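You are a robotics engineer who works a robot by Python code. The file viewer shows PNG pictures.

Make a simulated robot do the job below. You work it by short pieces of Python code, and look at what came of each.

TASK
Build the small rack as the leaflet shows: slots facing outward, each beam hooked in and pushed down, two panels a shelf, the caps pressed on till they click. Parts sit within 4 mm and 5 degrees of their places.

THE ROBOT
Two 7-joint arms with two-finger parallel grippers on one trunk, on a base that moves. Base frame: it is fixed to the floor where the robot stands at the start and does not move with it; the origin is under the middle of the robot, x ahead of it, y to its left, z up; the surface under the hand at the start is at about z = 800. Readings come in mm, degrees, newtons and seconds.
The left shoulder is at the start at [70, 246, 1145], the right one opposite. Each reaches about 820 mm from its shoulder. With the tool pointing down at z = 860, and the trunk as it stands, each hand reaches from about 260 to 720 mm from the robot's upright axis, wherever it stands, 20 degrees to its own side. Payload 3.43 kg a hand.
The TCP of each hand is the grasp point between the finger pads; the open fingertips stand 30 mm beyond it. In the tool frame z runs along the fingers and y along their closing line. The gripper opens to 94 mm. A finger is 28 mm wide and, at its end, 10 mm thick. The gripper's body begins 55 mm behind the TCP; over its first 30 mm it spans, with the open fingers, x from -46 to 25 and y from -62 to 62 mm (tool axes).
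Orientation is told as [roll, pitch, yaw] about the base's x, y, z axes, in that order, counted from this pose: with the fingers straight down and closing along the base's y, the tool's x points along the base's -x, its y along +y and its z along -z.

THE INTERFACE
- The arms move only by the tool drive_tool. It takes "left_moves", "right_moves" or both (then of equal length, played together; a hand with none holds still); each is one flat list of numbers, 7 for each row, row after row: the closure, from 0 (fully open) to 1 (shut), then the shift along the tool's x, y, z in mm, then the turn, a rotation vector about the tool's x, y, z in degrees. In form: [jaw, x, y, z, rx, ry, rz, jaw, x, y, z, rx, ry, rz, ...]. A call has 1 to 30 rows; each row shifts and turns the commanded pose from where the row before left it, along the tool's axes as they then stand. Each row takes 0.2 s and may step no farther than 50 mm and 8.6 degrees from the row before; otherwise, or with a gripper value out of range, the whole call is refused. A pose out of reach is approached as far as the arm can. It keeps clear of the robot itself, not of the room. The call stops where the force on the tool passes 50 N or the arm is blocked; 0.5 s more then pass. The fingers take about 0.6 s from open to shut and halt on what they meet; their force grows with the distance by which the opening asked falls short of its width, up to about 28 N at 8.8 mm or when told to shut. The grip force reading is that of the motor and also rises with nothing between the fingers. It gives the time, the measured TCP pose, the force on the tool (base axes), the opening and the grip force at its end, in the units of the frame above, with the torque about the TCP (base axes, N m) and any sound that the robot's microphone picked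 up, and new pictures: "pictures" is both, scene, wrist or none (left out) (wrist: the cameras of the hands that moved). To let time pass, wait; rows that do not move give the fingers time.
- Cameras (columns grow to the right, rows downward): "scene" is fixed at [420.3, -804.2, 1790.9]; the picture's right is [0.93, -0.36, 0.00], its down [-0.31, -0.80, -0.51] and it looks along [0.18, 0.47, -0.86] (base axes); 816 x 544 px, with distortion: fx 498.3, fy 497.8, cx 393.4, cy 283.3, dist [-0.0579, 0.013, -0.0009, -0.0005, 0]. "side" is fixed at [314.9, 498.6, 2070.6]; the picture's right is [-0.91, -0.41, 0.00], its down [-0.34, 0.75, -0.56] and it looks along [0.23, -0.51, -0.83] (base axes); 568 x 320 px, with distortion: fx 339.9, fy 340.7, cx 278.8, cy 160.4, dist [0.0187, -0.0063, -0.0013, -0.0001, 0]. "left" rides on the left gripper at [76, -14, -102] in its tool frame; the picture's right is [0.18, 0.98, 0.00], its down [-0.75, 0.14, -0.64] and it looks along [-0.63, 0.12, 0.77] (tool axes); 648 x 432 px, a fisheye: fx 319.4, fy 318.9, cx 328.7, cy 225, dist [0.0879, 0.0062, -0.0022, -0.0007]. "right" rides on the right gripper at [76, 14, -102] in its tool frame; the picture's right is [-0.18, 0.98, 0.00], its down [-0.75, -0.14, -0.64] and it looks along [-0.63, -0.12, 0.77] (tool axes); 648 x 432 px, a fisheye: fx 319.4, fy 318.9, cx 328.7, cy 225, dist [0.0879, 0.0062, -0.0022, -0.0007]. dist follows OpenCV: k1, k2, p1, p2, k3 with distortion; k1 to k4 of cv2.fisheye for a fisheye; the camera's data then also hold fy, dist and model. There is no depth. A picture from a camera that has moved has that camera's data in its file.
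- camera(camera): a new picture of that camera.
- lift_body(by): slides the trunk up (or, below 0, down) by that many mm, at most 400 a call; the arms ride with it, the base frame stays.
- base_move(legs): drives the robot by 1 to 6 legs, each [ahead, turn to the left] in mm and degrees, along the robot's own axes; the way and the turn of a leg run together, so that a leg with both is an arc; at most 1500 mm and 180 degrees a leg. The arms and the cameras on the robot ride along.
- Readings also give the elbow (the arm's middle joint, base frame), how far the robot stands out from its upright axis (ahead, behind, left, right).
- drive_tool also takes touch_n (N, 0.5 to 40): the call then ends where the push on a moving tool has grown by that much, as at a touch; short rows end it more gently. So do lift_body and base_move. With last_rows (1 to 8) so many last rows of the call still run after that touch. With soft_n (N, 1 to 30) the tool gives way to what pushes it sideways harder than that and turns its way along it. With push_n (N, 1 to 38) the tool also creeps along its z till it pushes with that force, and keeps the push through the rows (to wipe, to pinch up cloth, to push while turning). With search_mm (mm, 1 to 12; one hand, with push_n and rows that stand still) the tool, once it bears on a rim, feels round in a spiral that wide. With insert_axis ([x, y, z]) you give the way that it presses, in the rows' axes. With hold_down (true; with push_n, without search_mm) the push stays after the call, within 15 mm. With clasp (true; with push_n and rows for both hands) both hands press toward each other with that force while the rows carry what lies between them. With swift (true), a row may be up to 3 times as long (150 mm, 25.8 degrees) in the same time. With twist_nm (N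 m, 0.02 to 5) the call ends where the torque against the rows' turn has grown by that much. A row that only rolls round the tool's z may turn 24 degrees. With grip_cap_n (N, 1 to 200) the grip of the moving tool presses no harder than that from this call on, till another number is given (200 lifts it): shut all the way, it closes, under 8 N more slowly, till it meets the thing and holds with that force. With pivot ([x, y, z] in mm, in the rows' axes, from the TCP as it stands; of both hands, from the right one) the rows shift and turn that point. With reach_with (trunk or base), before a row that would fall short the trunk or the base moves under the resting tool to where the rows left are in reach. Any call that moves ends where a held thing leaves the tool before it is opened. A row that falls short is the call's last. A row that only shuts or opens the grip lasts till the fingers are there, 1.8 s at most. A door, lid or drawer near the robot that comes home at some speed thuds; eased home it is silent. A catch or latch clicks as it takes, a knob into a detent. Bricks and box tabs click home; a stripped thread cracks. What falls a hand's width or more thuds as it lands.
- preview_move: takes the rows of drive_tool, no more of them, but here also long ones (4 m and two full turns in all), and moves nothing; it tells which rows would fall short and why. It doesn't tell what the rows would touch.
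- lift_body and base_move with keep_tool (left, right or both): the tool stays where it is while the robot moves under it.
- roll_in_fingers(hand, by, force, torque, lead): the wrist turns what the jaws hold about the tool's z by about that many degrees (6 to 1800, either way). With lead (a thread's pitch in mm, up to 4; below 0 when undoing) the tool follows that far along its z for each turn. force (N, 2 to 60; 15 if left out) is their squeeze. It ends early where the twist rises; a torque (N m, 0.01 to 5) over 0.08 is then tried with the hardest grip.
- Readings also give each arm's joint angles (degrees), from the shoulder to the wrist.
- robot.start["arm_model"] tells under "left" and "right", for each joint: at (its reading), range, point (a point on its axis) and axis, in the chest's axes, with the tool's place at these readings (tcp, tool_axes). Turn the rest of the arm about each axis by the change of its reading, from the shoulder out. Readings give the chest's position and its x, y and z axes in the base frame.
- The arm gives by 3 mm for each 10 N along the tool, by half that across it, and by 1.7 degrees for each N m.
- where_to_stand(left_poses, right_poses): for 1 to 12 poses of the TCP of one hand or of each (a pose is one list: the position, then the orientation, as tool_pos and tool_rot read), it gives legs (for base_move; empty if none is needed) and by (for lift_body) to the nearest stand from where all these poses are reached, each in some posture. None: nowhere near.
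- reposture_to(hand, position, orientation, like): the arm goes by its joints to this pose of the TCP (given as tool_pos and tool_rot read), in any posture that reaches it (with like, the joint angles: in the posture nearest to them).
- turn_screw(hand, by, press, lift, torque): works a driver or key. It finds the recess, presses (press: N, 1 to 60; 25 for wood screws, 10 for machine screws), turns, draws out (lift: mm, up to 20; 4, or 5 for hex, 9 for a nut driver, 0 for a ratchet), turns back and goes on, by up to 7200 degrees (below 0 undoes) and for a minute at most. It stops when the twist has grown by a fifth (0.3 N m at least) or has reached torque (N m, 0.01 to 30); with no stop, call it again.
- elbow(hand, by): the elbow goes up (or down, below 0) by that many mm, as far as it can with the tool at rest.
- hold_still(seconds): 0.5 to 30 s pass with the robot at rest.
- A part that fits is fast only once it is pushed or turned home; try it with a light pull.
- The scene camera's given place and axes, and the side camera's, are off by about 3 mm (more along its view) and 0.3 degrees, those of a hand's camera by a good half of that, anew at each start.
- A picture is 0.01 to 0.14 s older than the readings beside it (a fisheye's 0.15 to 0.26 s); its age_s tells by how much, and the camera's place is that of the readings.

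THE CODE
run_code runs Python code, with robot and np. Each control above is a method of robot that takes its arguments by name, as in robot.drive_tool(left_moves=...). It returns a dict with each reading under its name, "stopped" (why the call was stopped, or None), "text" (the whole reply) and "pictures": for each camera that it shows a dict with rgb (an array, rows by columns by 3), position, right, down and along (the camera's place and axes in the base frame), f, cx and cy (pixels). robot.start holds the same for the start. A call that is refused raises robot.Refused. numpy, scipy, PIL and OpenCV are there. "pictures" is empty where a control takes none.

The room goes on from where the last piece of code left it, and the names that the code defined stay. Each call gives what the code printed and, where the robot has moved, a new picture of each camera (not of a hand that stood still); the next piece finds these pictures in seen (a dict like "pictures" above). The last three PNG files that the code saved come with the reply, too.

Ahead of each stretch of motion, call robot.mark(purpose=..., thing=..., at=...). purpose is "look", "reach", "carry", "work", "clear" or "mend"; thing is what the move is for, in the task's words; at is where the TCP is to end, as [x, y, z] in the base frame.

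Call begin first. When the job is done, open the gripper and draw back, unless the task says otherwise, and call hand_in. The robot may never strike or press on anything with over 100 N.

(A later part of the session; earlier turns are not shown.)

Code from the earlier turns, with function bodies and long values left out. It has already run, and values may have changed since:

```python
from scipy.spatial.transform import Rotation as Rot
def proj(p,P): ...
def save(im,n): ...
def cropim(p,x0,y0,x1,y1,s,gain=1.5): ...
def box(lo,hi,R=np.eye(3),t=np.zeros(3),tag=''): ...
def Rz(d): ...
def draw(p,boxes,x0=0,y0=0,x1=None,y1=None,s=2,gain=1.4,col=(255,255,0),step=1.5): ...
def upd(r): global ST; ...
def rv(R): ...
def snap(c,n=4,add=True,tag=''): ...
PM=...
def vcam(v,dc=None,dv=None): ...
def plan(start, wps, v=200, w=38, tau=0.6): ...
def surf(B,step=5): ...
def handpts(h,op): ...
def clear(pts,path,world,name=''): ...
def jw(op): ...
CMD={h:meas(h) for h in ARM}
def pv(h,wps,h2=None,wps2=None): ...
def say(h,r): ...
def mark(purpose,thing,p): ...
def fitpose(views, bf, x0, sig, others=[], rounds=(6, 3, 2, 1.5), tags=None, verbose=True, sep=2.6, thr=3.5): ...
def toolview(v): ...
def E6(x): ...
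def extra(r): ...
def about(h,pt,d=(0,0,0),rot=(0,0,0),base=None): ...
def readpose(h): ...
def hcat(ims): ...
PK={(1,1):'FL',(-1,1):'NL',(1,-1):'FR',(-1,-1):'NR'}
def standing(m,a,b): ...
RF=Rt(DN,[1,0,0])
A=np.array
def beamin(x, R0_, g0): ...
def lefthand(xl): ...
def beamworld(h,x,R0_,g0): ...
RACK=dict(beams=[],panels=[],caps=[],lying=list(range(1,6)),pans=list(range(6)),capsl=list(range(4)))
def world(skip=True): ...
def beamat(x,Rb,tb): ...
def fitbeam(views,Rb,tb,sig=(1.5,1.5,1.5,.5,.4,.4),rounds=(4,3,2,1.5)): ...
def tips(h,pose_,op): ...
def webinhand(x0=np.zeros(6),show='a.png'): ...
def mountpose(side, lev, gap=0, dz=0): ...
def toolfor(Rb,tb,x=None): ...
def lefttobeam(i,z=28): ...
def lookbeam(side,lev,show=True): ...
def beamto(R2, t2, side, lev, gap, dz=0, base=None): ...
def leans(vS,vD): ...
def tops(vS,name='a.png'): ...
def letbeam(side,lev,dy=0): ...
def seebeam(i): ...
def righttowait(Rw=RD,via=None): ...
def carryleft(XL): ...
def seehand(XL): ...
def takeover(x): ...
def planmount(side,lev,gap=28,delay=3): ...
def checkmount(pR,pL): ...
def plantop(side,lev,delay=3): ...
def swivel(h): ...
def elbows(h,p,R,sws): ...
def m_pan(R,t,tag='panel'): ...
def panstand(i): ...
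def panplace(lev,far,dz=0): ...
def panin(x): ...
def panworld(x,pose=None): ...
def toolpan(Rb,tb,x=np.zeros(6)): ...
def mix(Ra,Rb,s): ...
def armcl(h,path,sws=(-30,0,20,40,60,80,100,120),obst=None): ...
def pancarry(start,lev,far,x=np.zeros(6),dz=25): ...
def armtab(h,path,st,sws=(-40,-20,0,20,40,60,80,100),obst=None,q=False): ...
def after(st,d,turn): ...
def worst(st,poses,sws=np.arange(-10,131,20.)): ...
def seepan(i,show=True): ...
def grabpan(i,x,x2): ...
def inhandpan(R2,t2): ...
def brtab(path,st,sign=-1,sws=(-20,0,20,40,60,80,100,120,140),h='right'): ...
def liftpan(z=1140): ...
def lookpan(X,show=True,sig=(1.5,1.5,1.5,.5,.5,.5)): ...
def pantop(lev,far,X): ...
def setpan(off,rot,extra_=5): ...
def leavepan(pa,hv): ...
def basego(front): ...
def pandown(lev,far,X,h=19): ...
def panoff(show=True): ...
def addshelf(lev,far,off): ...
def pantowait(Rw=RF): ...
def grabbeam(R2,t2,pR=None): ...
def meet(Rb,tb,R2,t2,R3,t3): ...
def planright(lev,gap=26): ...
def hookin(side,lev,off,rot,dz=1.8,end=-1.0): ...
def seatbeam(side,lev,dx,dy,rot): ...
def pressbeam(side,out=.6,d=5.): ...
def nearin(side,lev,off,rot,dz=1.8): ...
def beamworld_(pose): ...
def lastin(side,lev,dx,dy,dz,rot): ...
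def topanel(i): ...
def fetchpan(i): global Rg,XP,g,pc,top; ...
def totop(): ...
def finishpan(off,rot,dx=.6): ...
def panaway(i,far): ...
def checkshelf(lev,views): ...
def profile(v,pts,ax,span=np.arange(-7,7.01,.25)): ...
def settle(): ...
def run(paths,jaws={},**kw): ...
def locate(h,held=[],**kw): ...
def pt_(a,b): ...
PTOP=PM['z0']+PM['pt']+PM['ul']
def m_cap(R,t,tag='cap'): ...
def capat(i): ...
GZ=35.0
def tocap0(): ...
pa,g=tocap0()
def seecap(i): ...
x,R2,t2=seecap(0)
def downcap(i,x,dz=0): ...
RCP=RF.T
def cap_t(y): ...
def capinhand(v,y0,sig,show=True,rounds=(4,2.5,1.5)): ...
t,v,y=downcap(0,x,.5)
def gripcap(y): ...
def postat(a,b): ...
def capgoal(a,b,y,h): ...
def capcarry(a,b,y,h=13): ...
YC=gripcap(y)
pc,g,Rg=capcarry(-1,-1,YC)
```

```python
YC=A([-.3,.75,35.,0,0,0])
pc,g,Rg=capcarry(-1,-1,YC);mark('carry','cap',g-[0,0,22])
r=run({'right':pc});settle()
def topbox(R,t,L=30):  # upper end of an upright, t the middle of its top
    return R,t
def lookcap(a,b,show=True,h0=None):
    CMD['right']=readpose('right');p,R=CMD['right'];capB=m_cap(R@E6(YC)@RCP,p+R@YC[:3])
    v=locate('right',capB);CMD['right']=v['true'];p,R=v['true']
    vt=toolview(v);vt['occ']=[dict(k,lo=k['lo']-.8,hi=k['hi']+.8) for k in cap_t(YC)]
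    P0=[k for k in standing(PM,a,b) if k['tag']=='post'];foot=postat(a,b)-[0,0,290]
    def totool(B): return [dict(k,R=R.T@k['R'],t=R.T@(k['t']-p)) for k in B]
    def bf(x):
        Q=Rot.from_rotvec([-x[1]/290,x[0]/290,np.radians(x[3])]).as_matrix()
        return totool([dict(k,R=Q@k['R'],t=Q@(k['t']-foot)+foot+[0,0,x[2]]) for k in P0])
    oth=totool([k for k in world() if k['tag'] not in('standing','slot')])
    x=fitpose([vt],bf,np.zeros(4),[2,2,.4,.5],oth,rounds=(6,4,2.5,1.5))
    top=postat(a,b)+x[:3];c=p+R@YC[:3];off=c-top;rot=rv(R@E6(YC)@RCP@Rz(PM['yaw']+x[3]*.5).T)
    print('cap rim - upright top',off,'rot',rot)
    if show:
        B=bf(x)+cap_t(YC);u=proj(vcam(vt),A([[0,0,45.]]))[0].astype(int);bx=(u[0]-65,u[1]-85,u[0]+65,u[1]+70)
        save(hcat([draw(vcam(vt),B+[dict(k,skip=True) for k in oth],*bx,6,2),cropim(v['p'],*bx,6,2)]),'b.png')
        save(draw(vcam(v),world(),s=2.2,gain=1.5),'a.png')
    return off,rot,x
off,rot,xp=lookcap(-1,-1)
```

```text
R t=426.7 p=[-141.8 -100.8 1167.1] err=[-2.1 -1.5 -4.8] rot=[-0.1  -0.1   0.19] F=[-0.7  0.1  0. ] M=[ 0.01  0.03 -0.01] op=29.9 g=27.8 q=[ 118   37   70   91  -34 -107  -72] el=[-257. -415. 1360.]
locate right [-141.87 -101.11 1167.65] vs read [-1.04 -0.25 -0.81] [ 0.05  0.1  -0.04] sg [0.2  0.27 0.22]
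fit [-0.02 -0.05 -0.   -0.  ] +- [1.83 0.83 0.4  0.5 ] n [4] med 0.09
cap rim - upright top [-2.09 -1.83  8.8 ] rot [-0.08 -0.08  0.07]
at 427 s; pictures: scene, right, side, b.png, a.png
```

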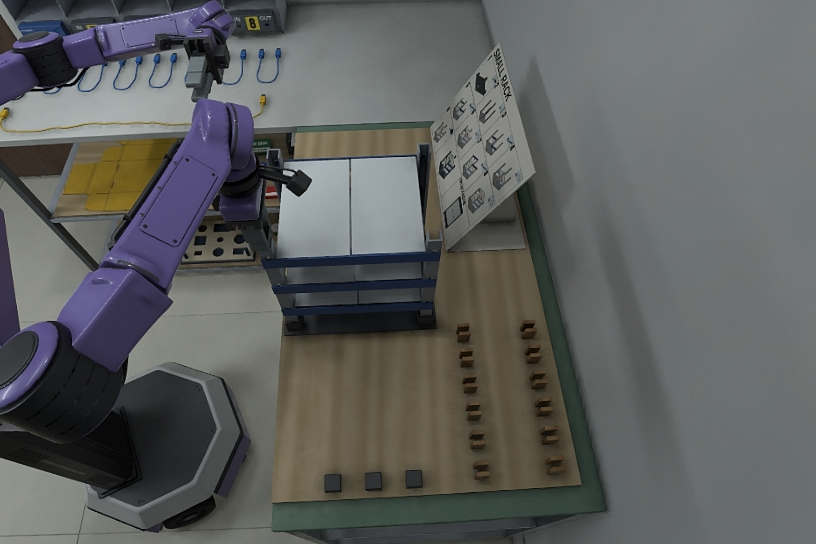

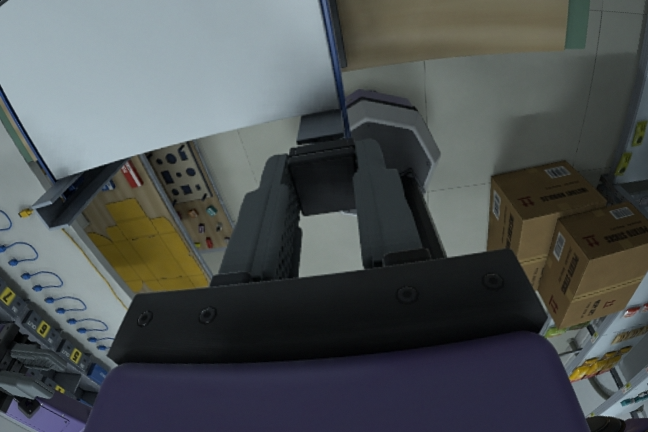

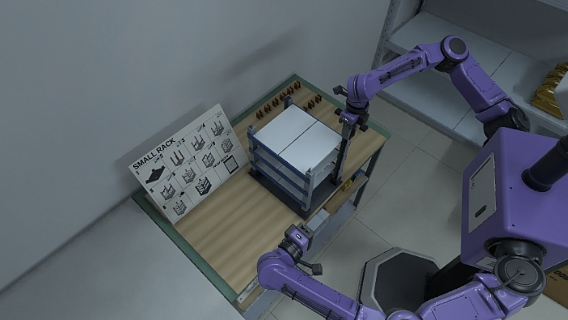

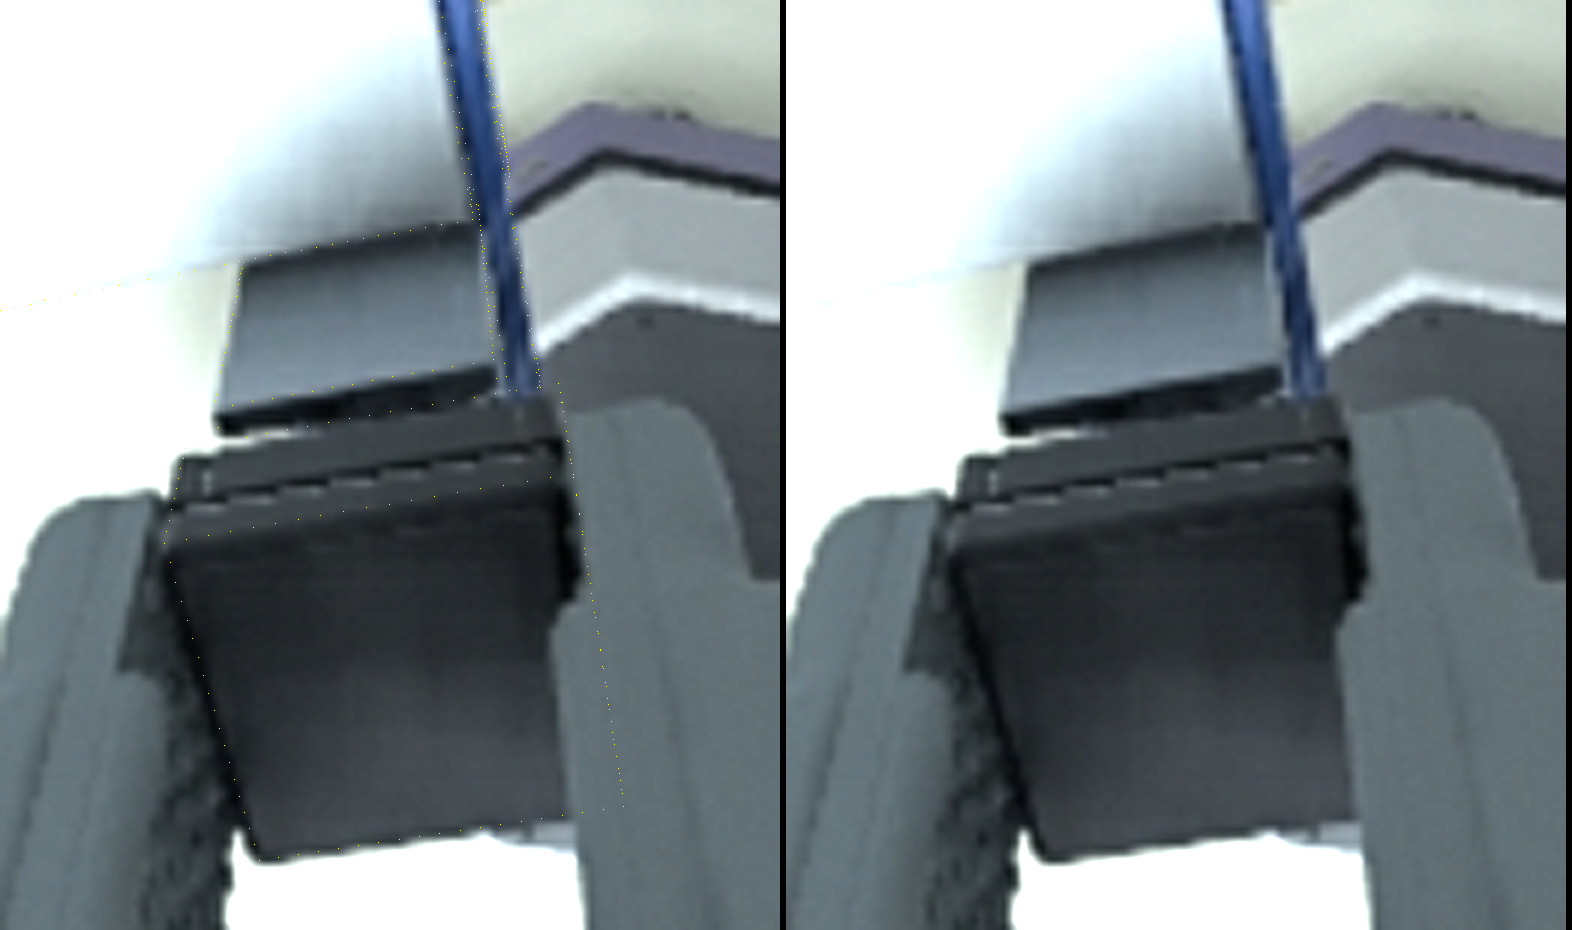

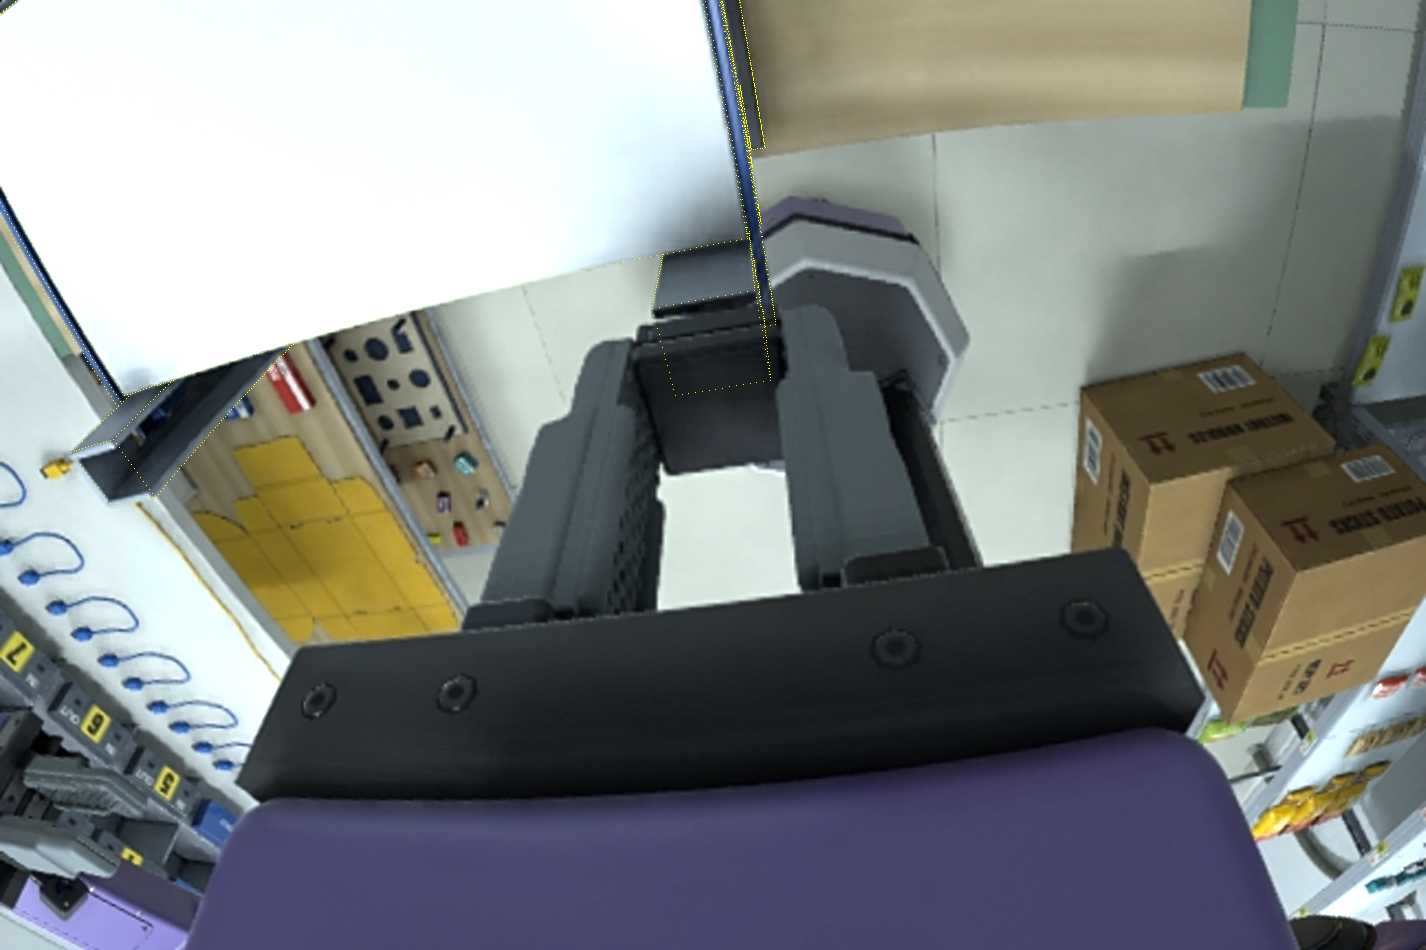

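```python
def lookcap(a,b,show=True):
    CMD['right']=readpose('right');p,R=CMD['right'];capB=m_cap(R@E6(YC)@RCP,p+R@YC[:3])
    v=locate('right',capB);CMD['right']=v['true'];p,R=v['true']
    vt=toolview(v);vt['occ']=[dict(k,lo=k['lo']-.5,hi=k['hi']+.5) for k in cap_t(YC)]
    def totool(B): return [dict(k,R=R.T@k['R'],t=R.T@(k['t']-p)) for k in B]
    def bf(x): return totool([box([-PM['uw']/2,-PM['ud']/2,-60],[PM['uw']/2,PM['ud']/2,0],Rz(PM['yaw']+x[3]),postat(a,b)+x[:3],'top')])
    oth=totool([k for k in world() if k['tag'] not in('standing','slot')])
    x=fitpose([vt],bf,np.zeros(4),[2,2,.4,.5],oth,rounds=(4,2.5,1.5),sep=1.5)
    top=postat(a,b)+x[:3];c=p+R@YC[:3];off=c-top;rot=rv(R@E6(YC)@RCP@Rz(PM['yaw']+x[3]*.5).T)
    print('cap rim - upright top',off,'rot',rot)
    if show:
        B=bf(x)+cap_t(YC);u=proj(vcam(vt),A([[0,0,45.]]))[0].astype(int);bx=(u[0]-55,u[1]-65,u[0]+55,u[1]+40)
        save(hcat([draw(vcam(vt),B+[dict(k,skip=True) for k in oth],*bx,7,2),cropim(v['p'],*bx,7,2)]),'b.png')
    return off,rot,x
off,rot,xp=lookcap(-1,-1)
```

```text
locate right [-141.86 -101.12 1167.66] vs read [-1.03 -0.26 -0.81] [ 0.05  0.09 -0.03] sg [0.2  0.27 0.22]
fit [-0.04 -0.09 -0.   -0.  ] +- [1.83 0.82 0.4  0.5 ] n [11] med 0.09
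cap rim - upright top [-2.07 -1.8   8.8 ] rot [-0.08 -0.08  0.08]
at 427 s; pictures: b.png
```

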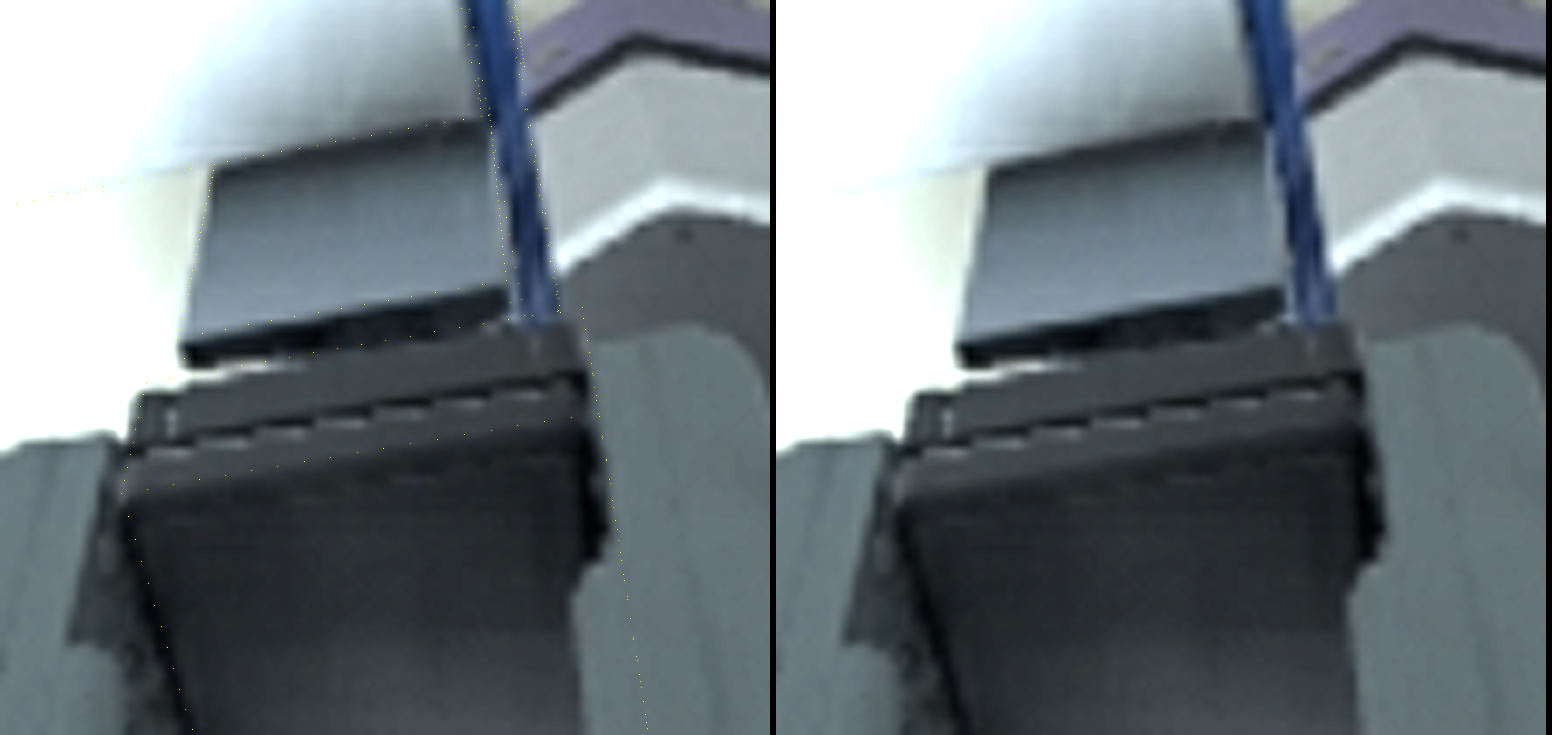

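```python
def lookcap(a,b,show=True):
    CMD['right']=readpose('right');p,R=CMD['right'];capB=m_cap(R@E6(YC)@RCP,p+R@YC[:3]);rd=p
    v=locate('right',capB);CMD['right']=v['true'];p,R=v['true']
    vt=toolview(v);vt['occ']=[]
    def totool(B): return [dict(k,R=R.T@k['R'],t=R.T@(k['t']-p)) for k in B]
    def bf(x): return totool([box([-PM['uw']/2,-PM['ud']/2,-60],[PM['uw']/2,PM['ud']/2,0],Rz(PM['yaw']+x[3]),postat(a,b)+x[:3],'top')])
    oth=totool([k for k in world() if k['tag'] not in('standing','slot')])+cap_t(YC)
    x=fitpose([vt],bf,np.zeros(4),[2,2,.4,.5],oth,rounds=(3,2,1.5),sep=2)
    top=postat(a,b)+x[:3];c=p+R@YC[:3];off=c-top;rot=rv(R@E6(YC)@RCP@Rz(PM['yaw']+x[3]*.5).T)
    print('cap rim - upright top',off,'rot',rot)
    if show:
        B=bf(x);u=proj(vcam(vt),A([[0,0,45.]]))[0].astype(int);bx=(u[0]-55,u[1]-65,u[0]+55,u[1]+40)
        save(hcat([draw(vcam(vt),B+[dict(k,skip=True) for k in oth],*bx,7,2),cropim(v['p'],*bx,7,2)]),'b.png')
    return off,rot,x
off,rot,xp=lookcap(-1,-1,False)
def capnear(off,rot,h=3.5,k=.85):
    p,R=CMD['right'];c=p+R@YC[:3];p1,R1=about('right',c,[-off[0]*k,-off[1]*k,0],-A(rot))
    d=off[2]-h
    return run({'right':plan(CMD['right'],[(p1-[0,0,d*.5],R1,14),(p1-[0,0,d],R1,14)],tau=.25)},touch_n=3)
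r=capnear(off,rot);off,rot,xp=lookcap(-1,-1)
```

```text
locate right [-141.86 -101.12 1167.66] vs read [-1.03 -0.25 -0.8 ] [ 0.05  0.09 -0.03] sg [0.2  0.27 0.22]
fit [-0.42  0.06 -0.02  0.03] +- [0.18 0.11 0.37 0.41] n [36] med 0.08
cap rim - upright top [-1.68 -1.95  8.82] rot [-0.08 -0.08  0.06]
R t=428.4 p=[-139.2  -99.4 1162.6] err=[1.2 0.1 0.3] rot=[-0.   -0.1   0.17] F=[0.7 0.7 0.1] M=[-0.03  0.04  0.02] op=29.9 g=28.3 q=[ 118   36   70   91  -35 -106  -72] el=[-257. -411. 1358.]
locate right [-140.94  -98.93 1163.59] vs read [-1.14  0.24 -0.12] [ 0.01  0.16 -0.08] sg [0.18 0.27 0.21]
fit [ 1.33 -0.84  0.08 -0.06] +- [0.36 0.15 0.39 0.5 ] n [19] med 0.12
cap rim - upright top [-2.54  1.16  4.66] rot [-0.05 -0.04  0.1 ]
at 428 s; pictures: scene, right, side, b.png
```

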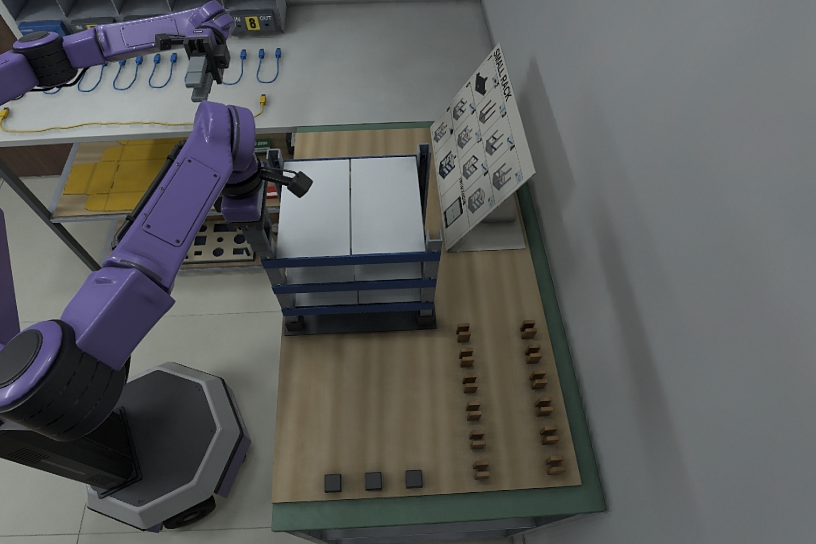

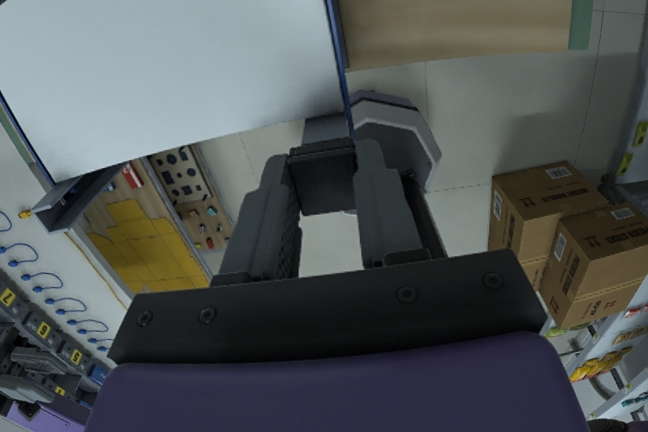

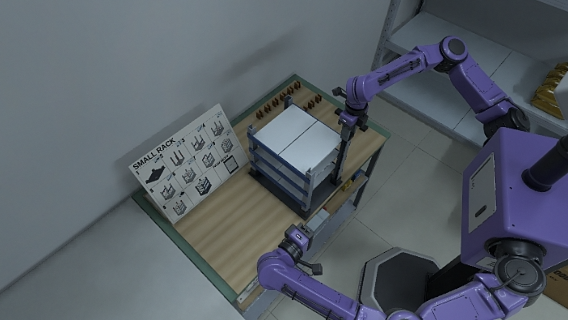

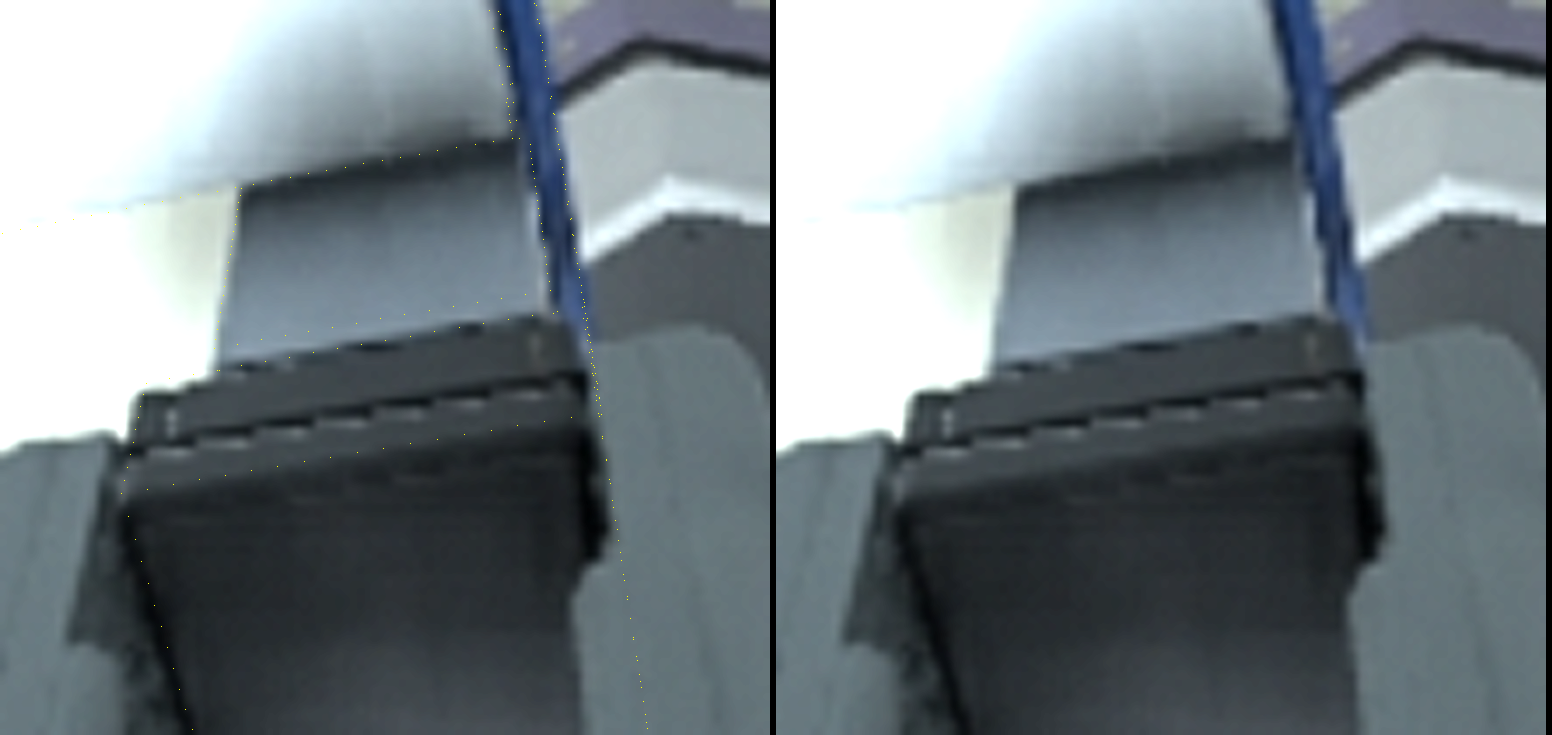

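```python
XPOST=A([-.42,.06,0,0])
def capoff(a,b,show=True):
    CMD['right']=readpose('right');p,R=CMD['right'];capB=m_cap(R@E6(YC)@RCP,p+R@YC[:3]);rd=p
    v=locate('right',capB);CMD['right']=v['true'];p,R=v['true'];vt=toolview(v)
    def totool(B): return [dict(k,R=R.T@k['R'],t=R.T@(k['t']-p)) for k in B]
    top=postat(a,b)+[XPOST[0],XPOST[1],0];off=p+R@YC[:3]-top;rot=rv(R@E6(YC)@RCP@Rz(PM['yaw']).T)
    B=totool([box([-PM['uw']/2,-PM['ud']/2,-60],[PM['uw']/2,PM['ud']/2,0],Rz(PM['yaw']),top,'top')]+[k for k in world() if k['tag'] not in('standing','slot')])+cap_t(YC)
    print('cap rim - upright top',off,'rot',rot,'by reading',off+rd-p)
    if show:
        u=proj(vcam(vt),A([[0,0,45.]]))[0].astype(int);bx=(u[0]-55,u[1]-65,u[0]+55,u[1]+75)
        save(hcat([draw(vcam(vt),B,*bx,7,2),cropim(v['p'],*bx,7,2)]),'b.png')
    return off,rot
def capon(off,rot,k=.8,deep=12):
    p,R=CMD['right'];c=p+R@YC[:3];p1,R1=about('right',c,[-off[0]*k,-off[1]*k,0],-A(rot)*.7)
    return run({'right':plan(CMD['right'],[(p1-[0,0,max(off[2]-2.5,1)],R1,12),(p1-[0,0,off[2]+deep],R1,12)],tau=.25)},touch_n=3)
off,rot=capoff(-1,-1,False)
r=capon(off,rot);off,rot=capoff(-1,-1)
```

```text
locate right [-140.95  -98.92 1163.59] vs read [-1.15  0.25 -0.13] [ 0.01  0.15 -0.08] sg [0.18 0.27 0.21]
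cap rim - upright top [-0.8   0.26  4.73] rot [-0.05 -0.04  0.07] by reading [0.35 0.02 4.86]
R t=429.8 p=[-138.9  -98.2 1162.5] err=[1.4 0.9 1.8] rot=[-0.08 -0.18 -0.34] F=[-0.2  0.2 -0.1] M=[-0.    0.01  0.01] op=29.9 g=27.9 q=[ 118   36   70   90  -35 -105  -72] el=[-256. -412. 1358.]
   >> stopped in row 5 (right hand): the force on the tool changed by as much as was asked; the commanded pose now lies on the row's line, as far along as the tool got
locate right [-139.76  -98.33 1160.62] vs read [-0.93  0.19 -1.8 ] [-0.01  0.12 -0.06] sg [0.18 0.27 0.21]
cap rim - upright top [0.39 0.82 1.77] rot [-0.12 -0.05 -0.41] by reading [1.32 0.63 3.57]
at 430 s; pictures: scene, side, b.png
```

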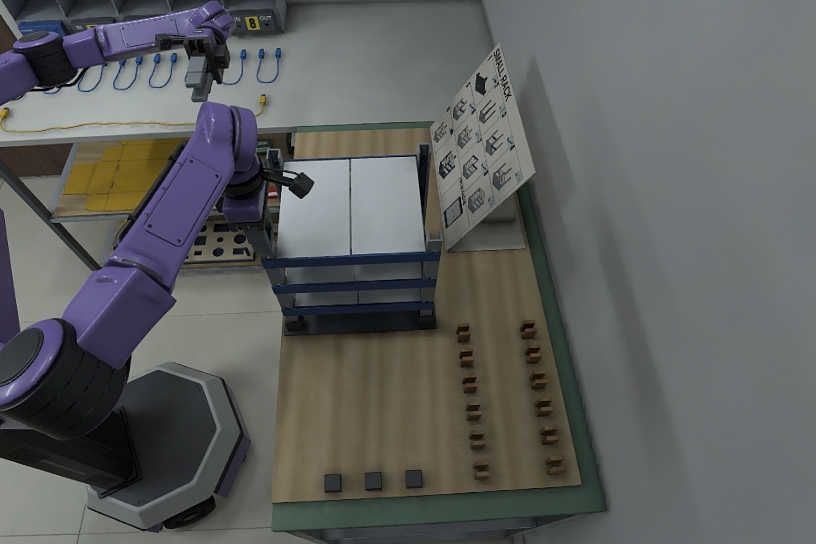

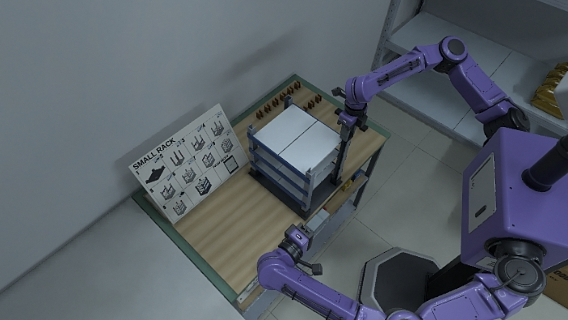

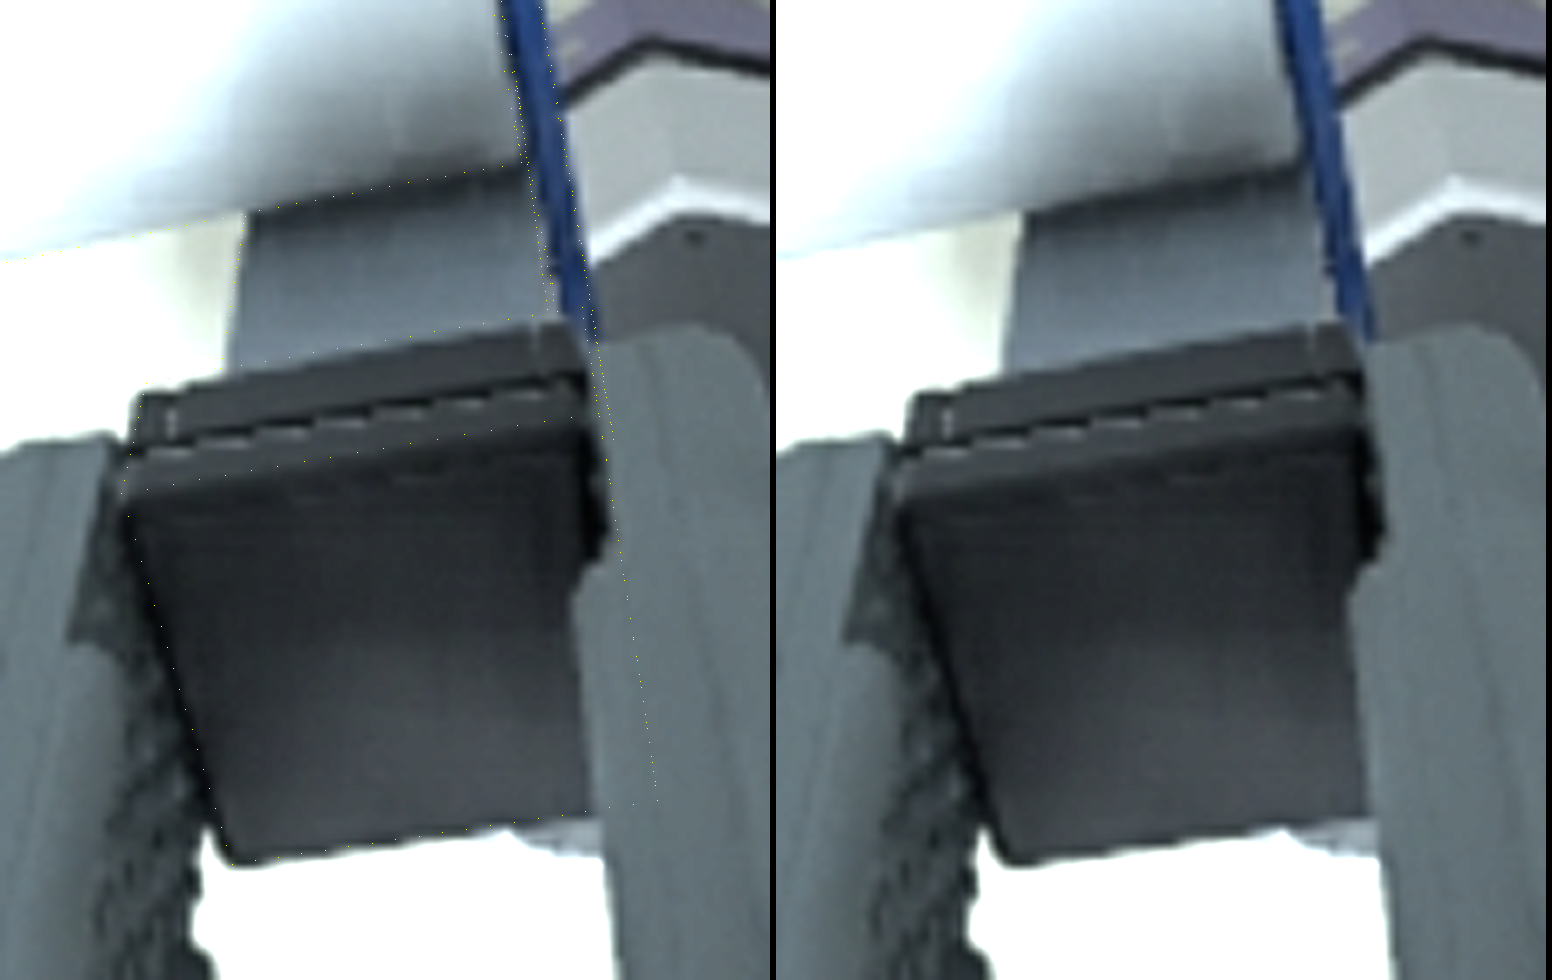

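```python
from scipy.ndimage import map_coordinates
from PIL import Image,ImageDraw
def rect(vt,x,ys,zs):
    Y,Z=np.meshgrid(ys,zs);P=np.stack([np.full(Y.size,x),Y.ravel(),Z.ravel()],1);uv=proj(vcam(vt),P);im=vt['p']['rgb'].astype(np.float32)
    return np.stack([map_coordinates(im[...,c],[uv[:,1],uv[:,0]],order=3) for c in range(3)],-1).reshape(len(zs),len(ys),3)
def edgeat(ys,pr,a,b):
    g=np.linalg.norm(np.gradient(pr,axis=0),axis=1);k=np.where((ys>=a)&(ys<=b))[0];j=k[g[k].argmax()];return round(float(ys[j]),2),round(float(g[j]*10),1)
def capface(n=12,xpost=None):
    v=snap('right',n,False);vt=toolview(v);ys=np.arange(-20,20.01,.05)
    xc=YC[0]+15;zc=YC[2];xq=YC[0]+12 if xpost is None else xpost
    a=rect(vt,xc,ys,np.arange(zc-18,zc+3,.05));b=rect(vt,xq,ys,np.arange(zc+4,zc+34,.1))
    out=[]
    for im in(a,b):
        I=Image.fromarray(np.clip((im/255*2.6)**.8*255,0,255).astype(np.uint8)).resize((1600,im.shape[0]*(2 if im is a else 1)));d=ImageDraw.Draw(I)
        for y in range(-18,19,1): d.line([((y+20)*40,0),((y+20)*40,14 if y%5 else 30)],fill=(255,255,0))
        out.append(np.array(I))
    save(np.concatenate(out,0),'a.png')
    pr=rect(vt,xc,ys,np.arange(zc-6,zc-1.5,.25)).mean(0);s=pr.mean(1)
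    sl=ys[(ys>-14)&(ys<-10.5)][s[(ys>-14)&(ys<-10.5)].argmax()];sr=ys[(ys>10.5)&(ys<14.5)][s[(ys>10.5)&(ys<14.5)].argmax()]
    print('seams',round(sl,2),round(sr,2),'mid',round((sl+sr)/2,2),'outer left',edgeat(ys,rect(vt,xc,ys,np.arange(zc-3,zc-1,.25)).mean(0),-17,-13))
    pr=rect(vt,xq,ys,np.arange(zc+10,zc+22,.25)).mean(0);print('upright edges',edgeat(ys,pr,-15,-8),edgeat(ys,pr,9,13.9))
    return ys,pr,s
ys,pr,s=capface();print(np.c_[ys,pr][580:740:6].round(1))
```

```text
seams -11.8 12.4 mid 0.3 outer left (-14.5, 78.2)
upright edges (-9.95, 45.3) (13.85, 31.5)
[[ 9.  46.7 54.2 59.9]
 [ 9.3 46.6 54.  59.7]
 [ 9.6 46.6 53.9 59.7]
 [ 9.9 46.7 54.1 59.9]
 [10.2 47.1 54.5 60.3]
 [10.5 47.6 55.1 60.8]
 [10.8 48.  55.7 61.3]
 [11.1 48.5 56.  61.8]
 [11.4 48.5 56.  61.9]
 [11.7 48.5 56.  62. ]
 [12.  48.9 56.4 62.3]
 [12.3 49.5 56.7 62.7]
 [12.6 49.7 56.6 62.5]
 [12.9 50.1 56.8 62.5]
 [13.2 52.  58.4 64.3]
 [13.5 51.3 57.5 64.2]
 [13.8 43.2 49.5 57.8]
 [14.1 30.7 37.6 48.4]
 [14.4 19.2 26.9 40.7]
 [14.7 14.5 23.3 39.7]
 [15.  16.7 26.4 44.6]
 [15.3 18.  28.1 47.1]
 [15.6 16.9 26.8 45.6]
 [15.9 18.1 27.5 45.2]
 [16.2 24.8 33.7 49.3]
 [16.5 41.1 49.6 61.9]
 [16.8 65.1 72.9 81.8]]
at 430 s; pictures: a.png
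```

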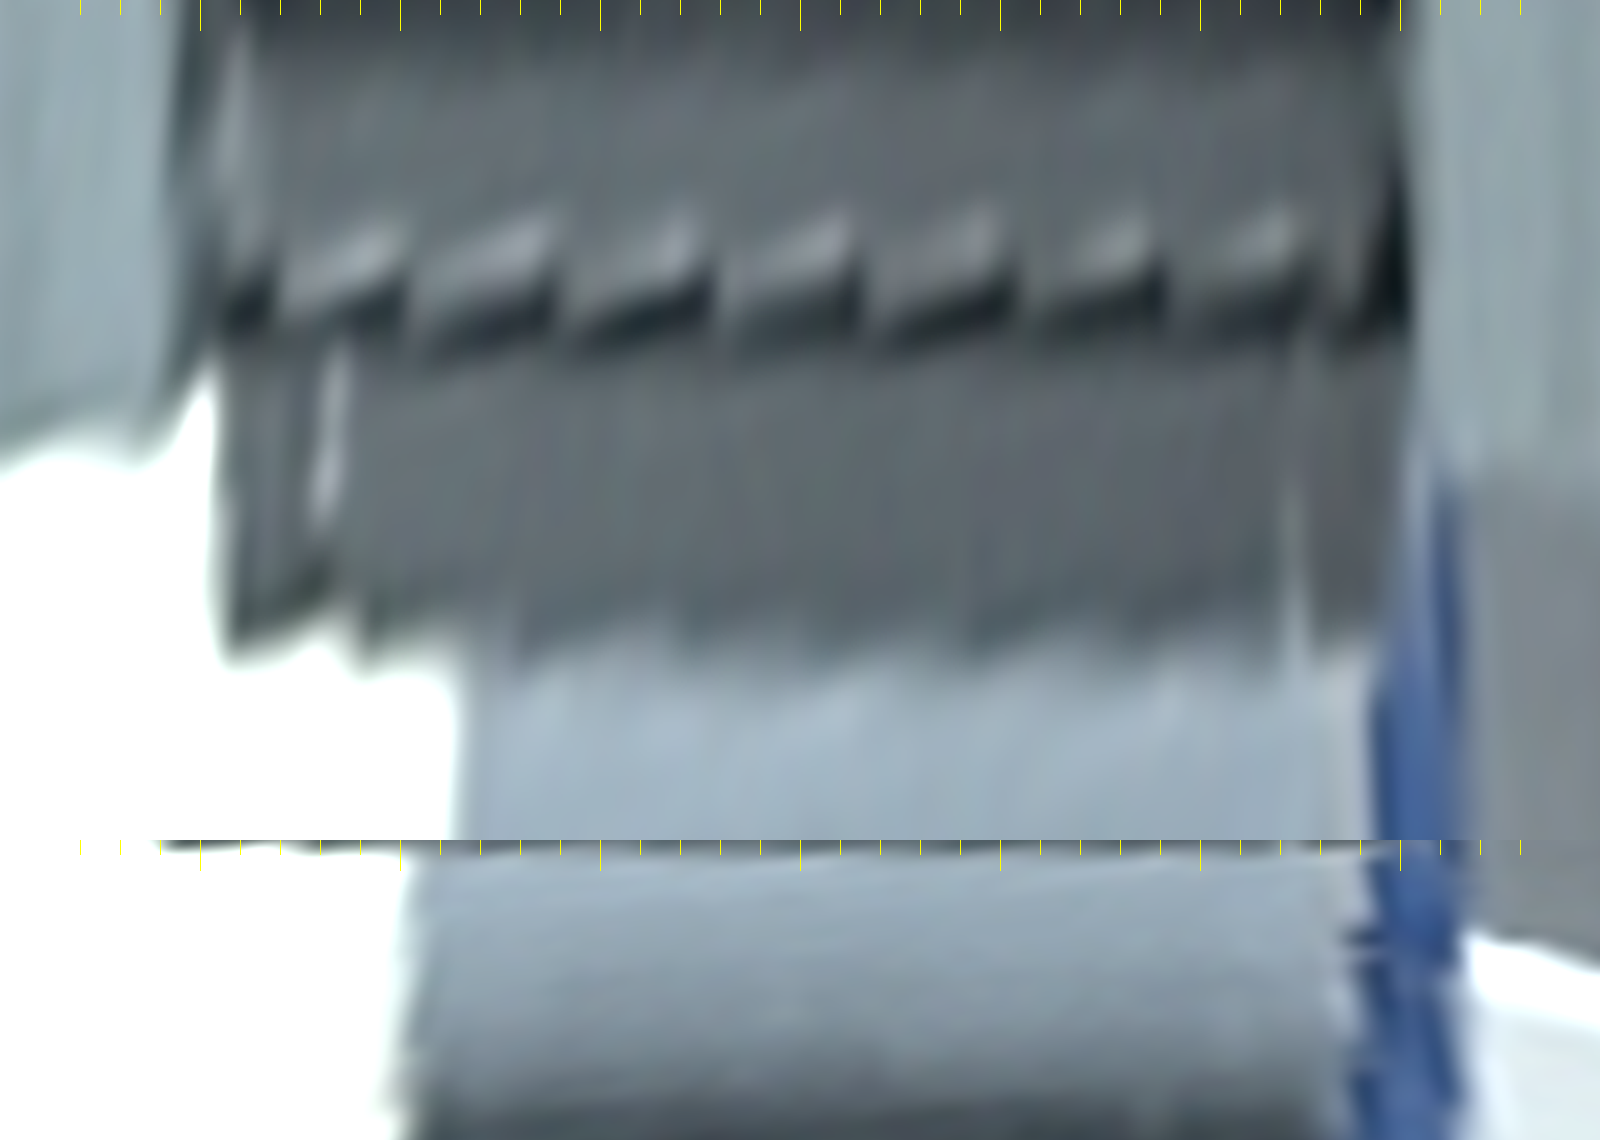

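```python
YC=A([-.3,.3,35.,0,0,0]);XPOST=A([-.25,.06,0,0])
off,rot=capoff(-1,-1,False)
p,R=CMD['right'];q=about('right',p+R@YC[:3],[-.2,-1.25,-.3],[0,0,.3])
r=run({'right':[q,q]})
off,rot=capoff(-1,-1,False);_=capface()
```

```text
locate right [-139.76  -98.32 1160.63] vs read [-0.93  0.19 -1.8 ] [-0.01  0.12 -0.06] sg [0.18 0.27 0.21]
cap rim - upright top [0.23 1.27 1.77] rot [-0.12 -0.05 -0.4 ] by reading [1.16 1.08 3.57]
R t=430.4 p=[-139.1  -98.8 1162.4] err=[0.9 0.7 2.1] rot=[ 0.02 -0.15  0.29] F=[0.  0.9 1.6] M=[0.   0.05 0.01] op=29.9 g=27.9 q=[ 118   36   70   91  -35 -105  -72] el=[-257. -413. 1360.]
locate right [-139.26  -98.67 1160.8 ] vs read [-0.47  0.35 -1.43] [-0.01  0.1  -0.27] sg [0.18 0.27 0.21]
cap rim - upright top [0.74 0.94 1.94] rot [-0.11 -0.07 -0.1 ] by reading [1.21 0.59 3.37]
seams -11.85 12.55 mid 0.35 outer left (-14.5, 78.0)
upright edges (-10.1, 45.3) (13.8, 38.9)
at 430 s; pictures: scene, side, a.png
```

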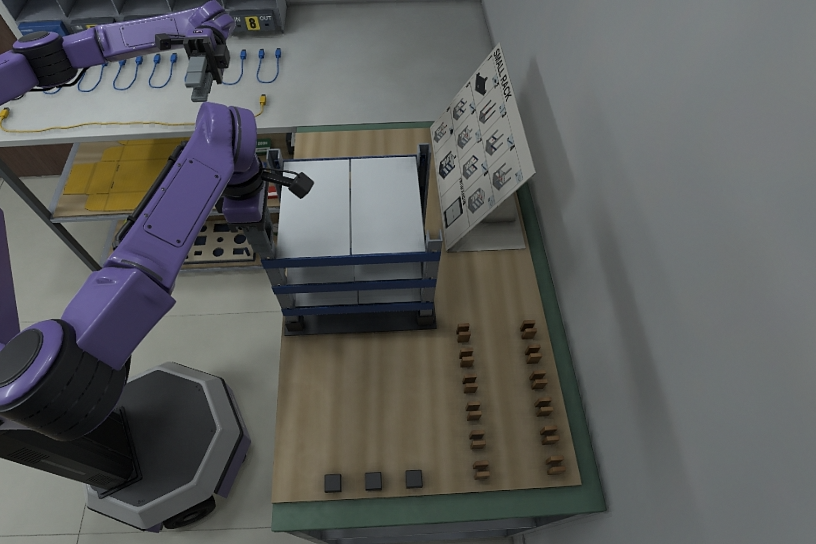

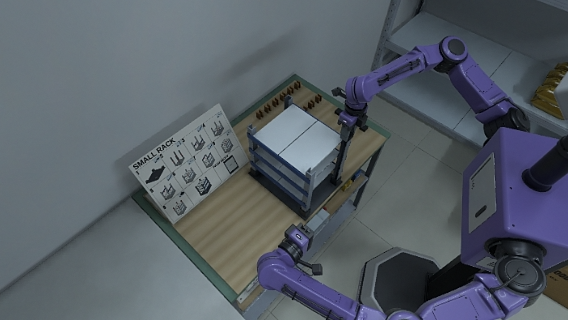

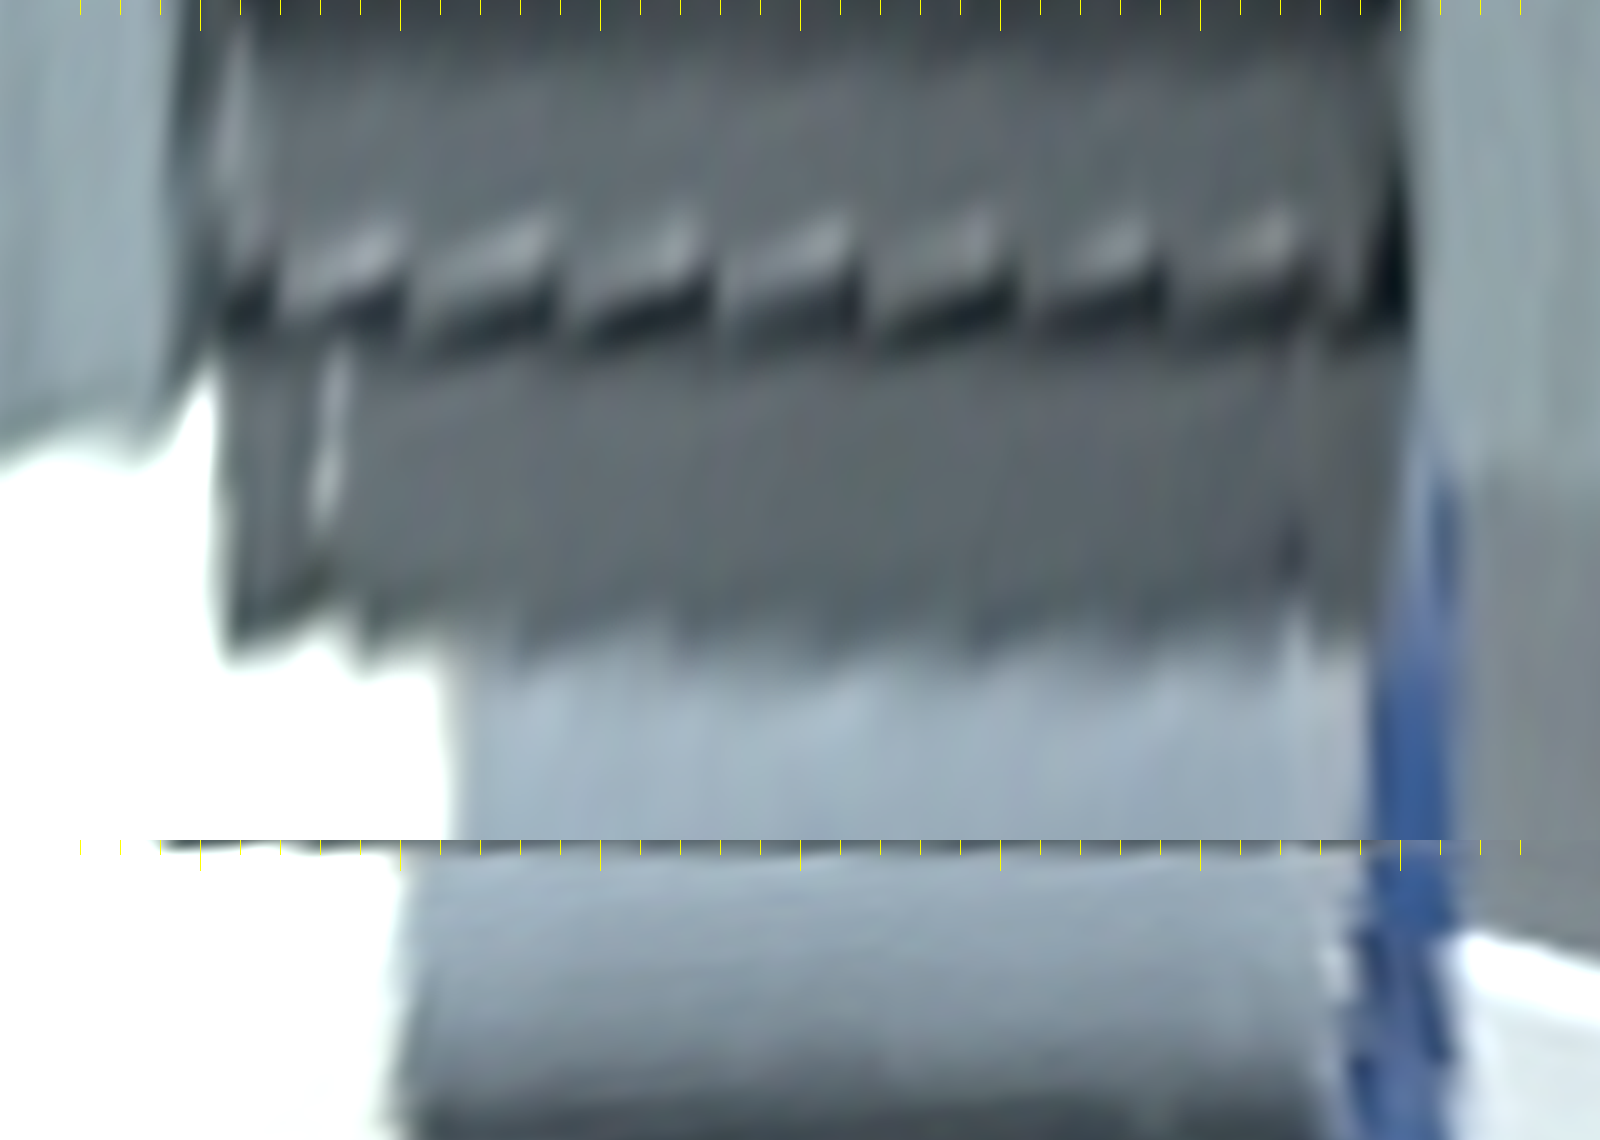

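```python
r=upd(robot.hold_still(seconds=1.));say('right',r);extra(r)
vL=snap('left',8,False);p,R=CMD['right'];capB=m_cap(R@E6(YC)@RCP,p+R@YC[:3])
vL=locate('left',[])
u=proj(vcam(vL),postat(-1,-1)[None])[0].astype(int);print(u)
bx=(max(0,u[0]-40),max(0,u[1]-35),u[0]+40,u[1]+35)
save(hcat([draw(vcam(vL),world()+capB,*bx,9,2),cropim(vL['p'],*bx,9,2)]),'a.png')
save(draw(vcam(vL),world()+capB,s=2.2,gain=1.5),'c.png')
vS=snap('scene',8,False);u=proj(vcam(vS),postat(-1,-1)[None])[0].astype(int);bx=(u[0]-18,u[1]-22,u[0]+18,u[1]+22)
save(hcat([draw(vcam(vS),world()+capB,*bx,20,2.2),cropim(vS['p'],*bx,20,2.2)]),'b.png')
```

```text
R t=431.4 p=[-139.   -99.2 1159.8] err=[ 0.3 -0.6 -1. ] rot=[-0.09 -0.13  0.39] F=[ 0.4 -0.2  2.1] M=[-0.04  0.04  0.  ] op=29.9 g=27.9 q=[ 118   36   70   91  -35 -105  -72] el=[-257. -413. 1360.]
   >> left_mean force: [0.2, 0.11, 0.04]
   >> right_mean force: [-0.08, 0.53, 2.77]
locate left [-283.    243.88 1178.61] vs read [-0.81 -0.15 -0.09] [ 0.04  0.03 -0.1 ] sg [0.47 0.42 0.53]
[344 153]
at 431 s; pictures: scene, side, a.png, c.png, b.png
```

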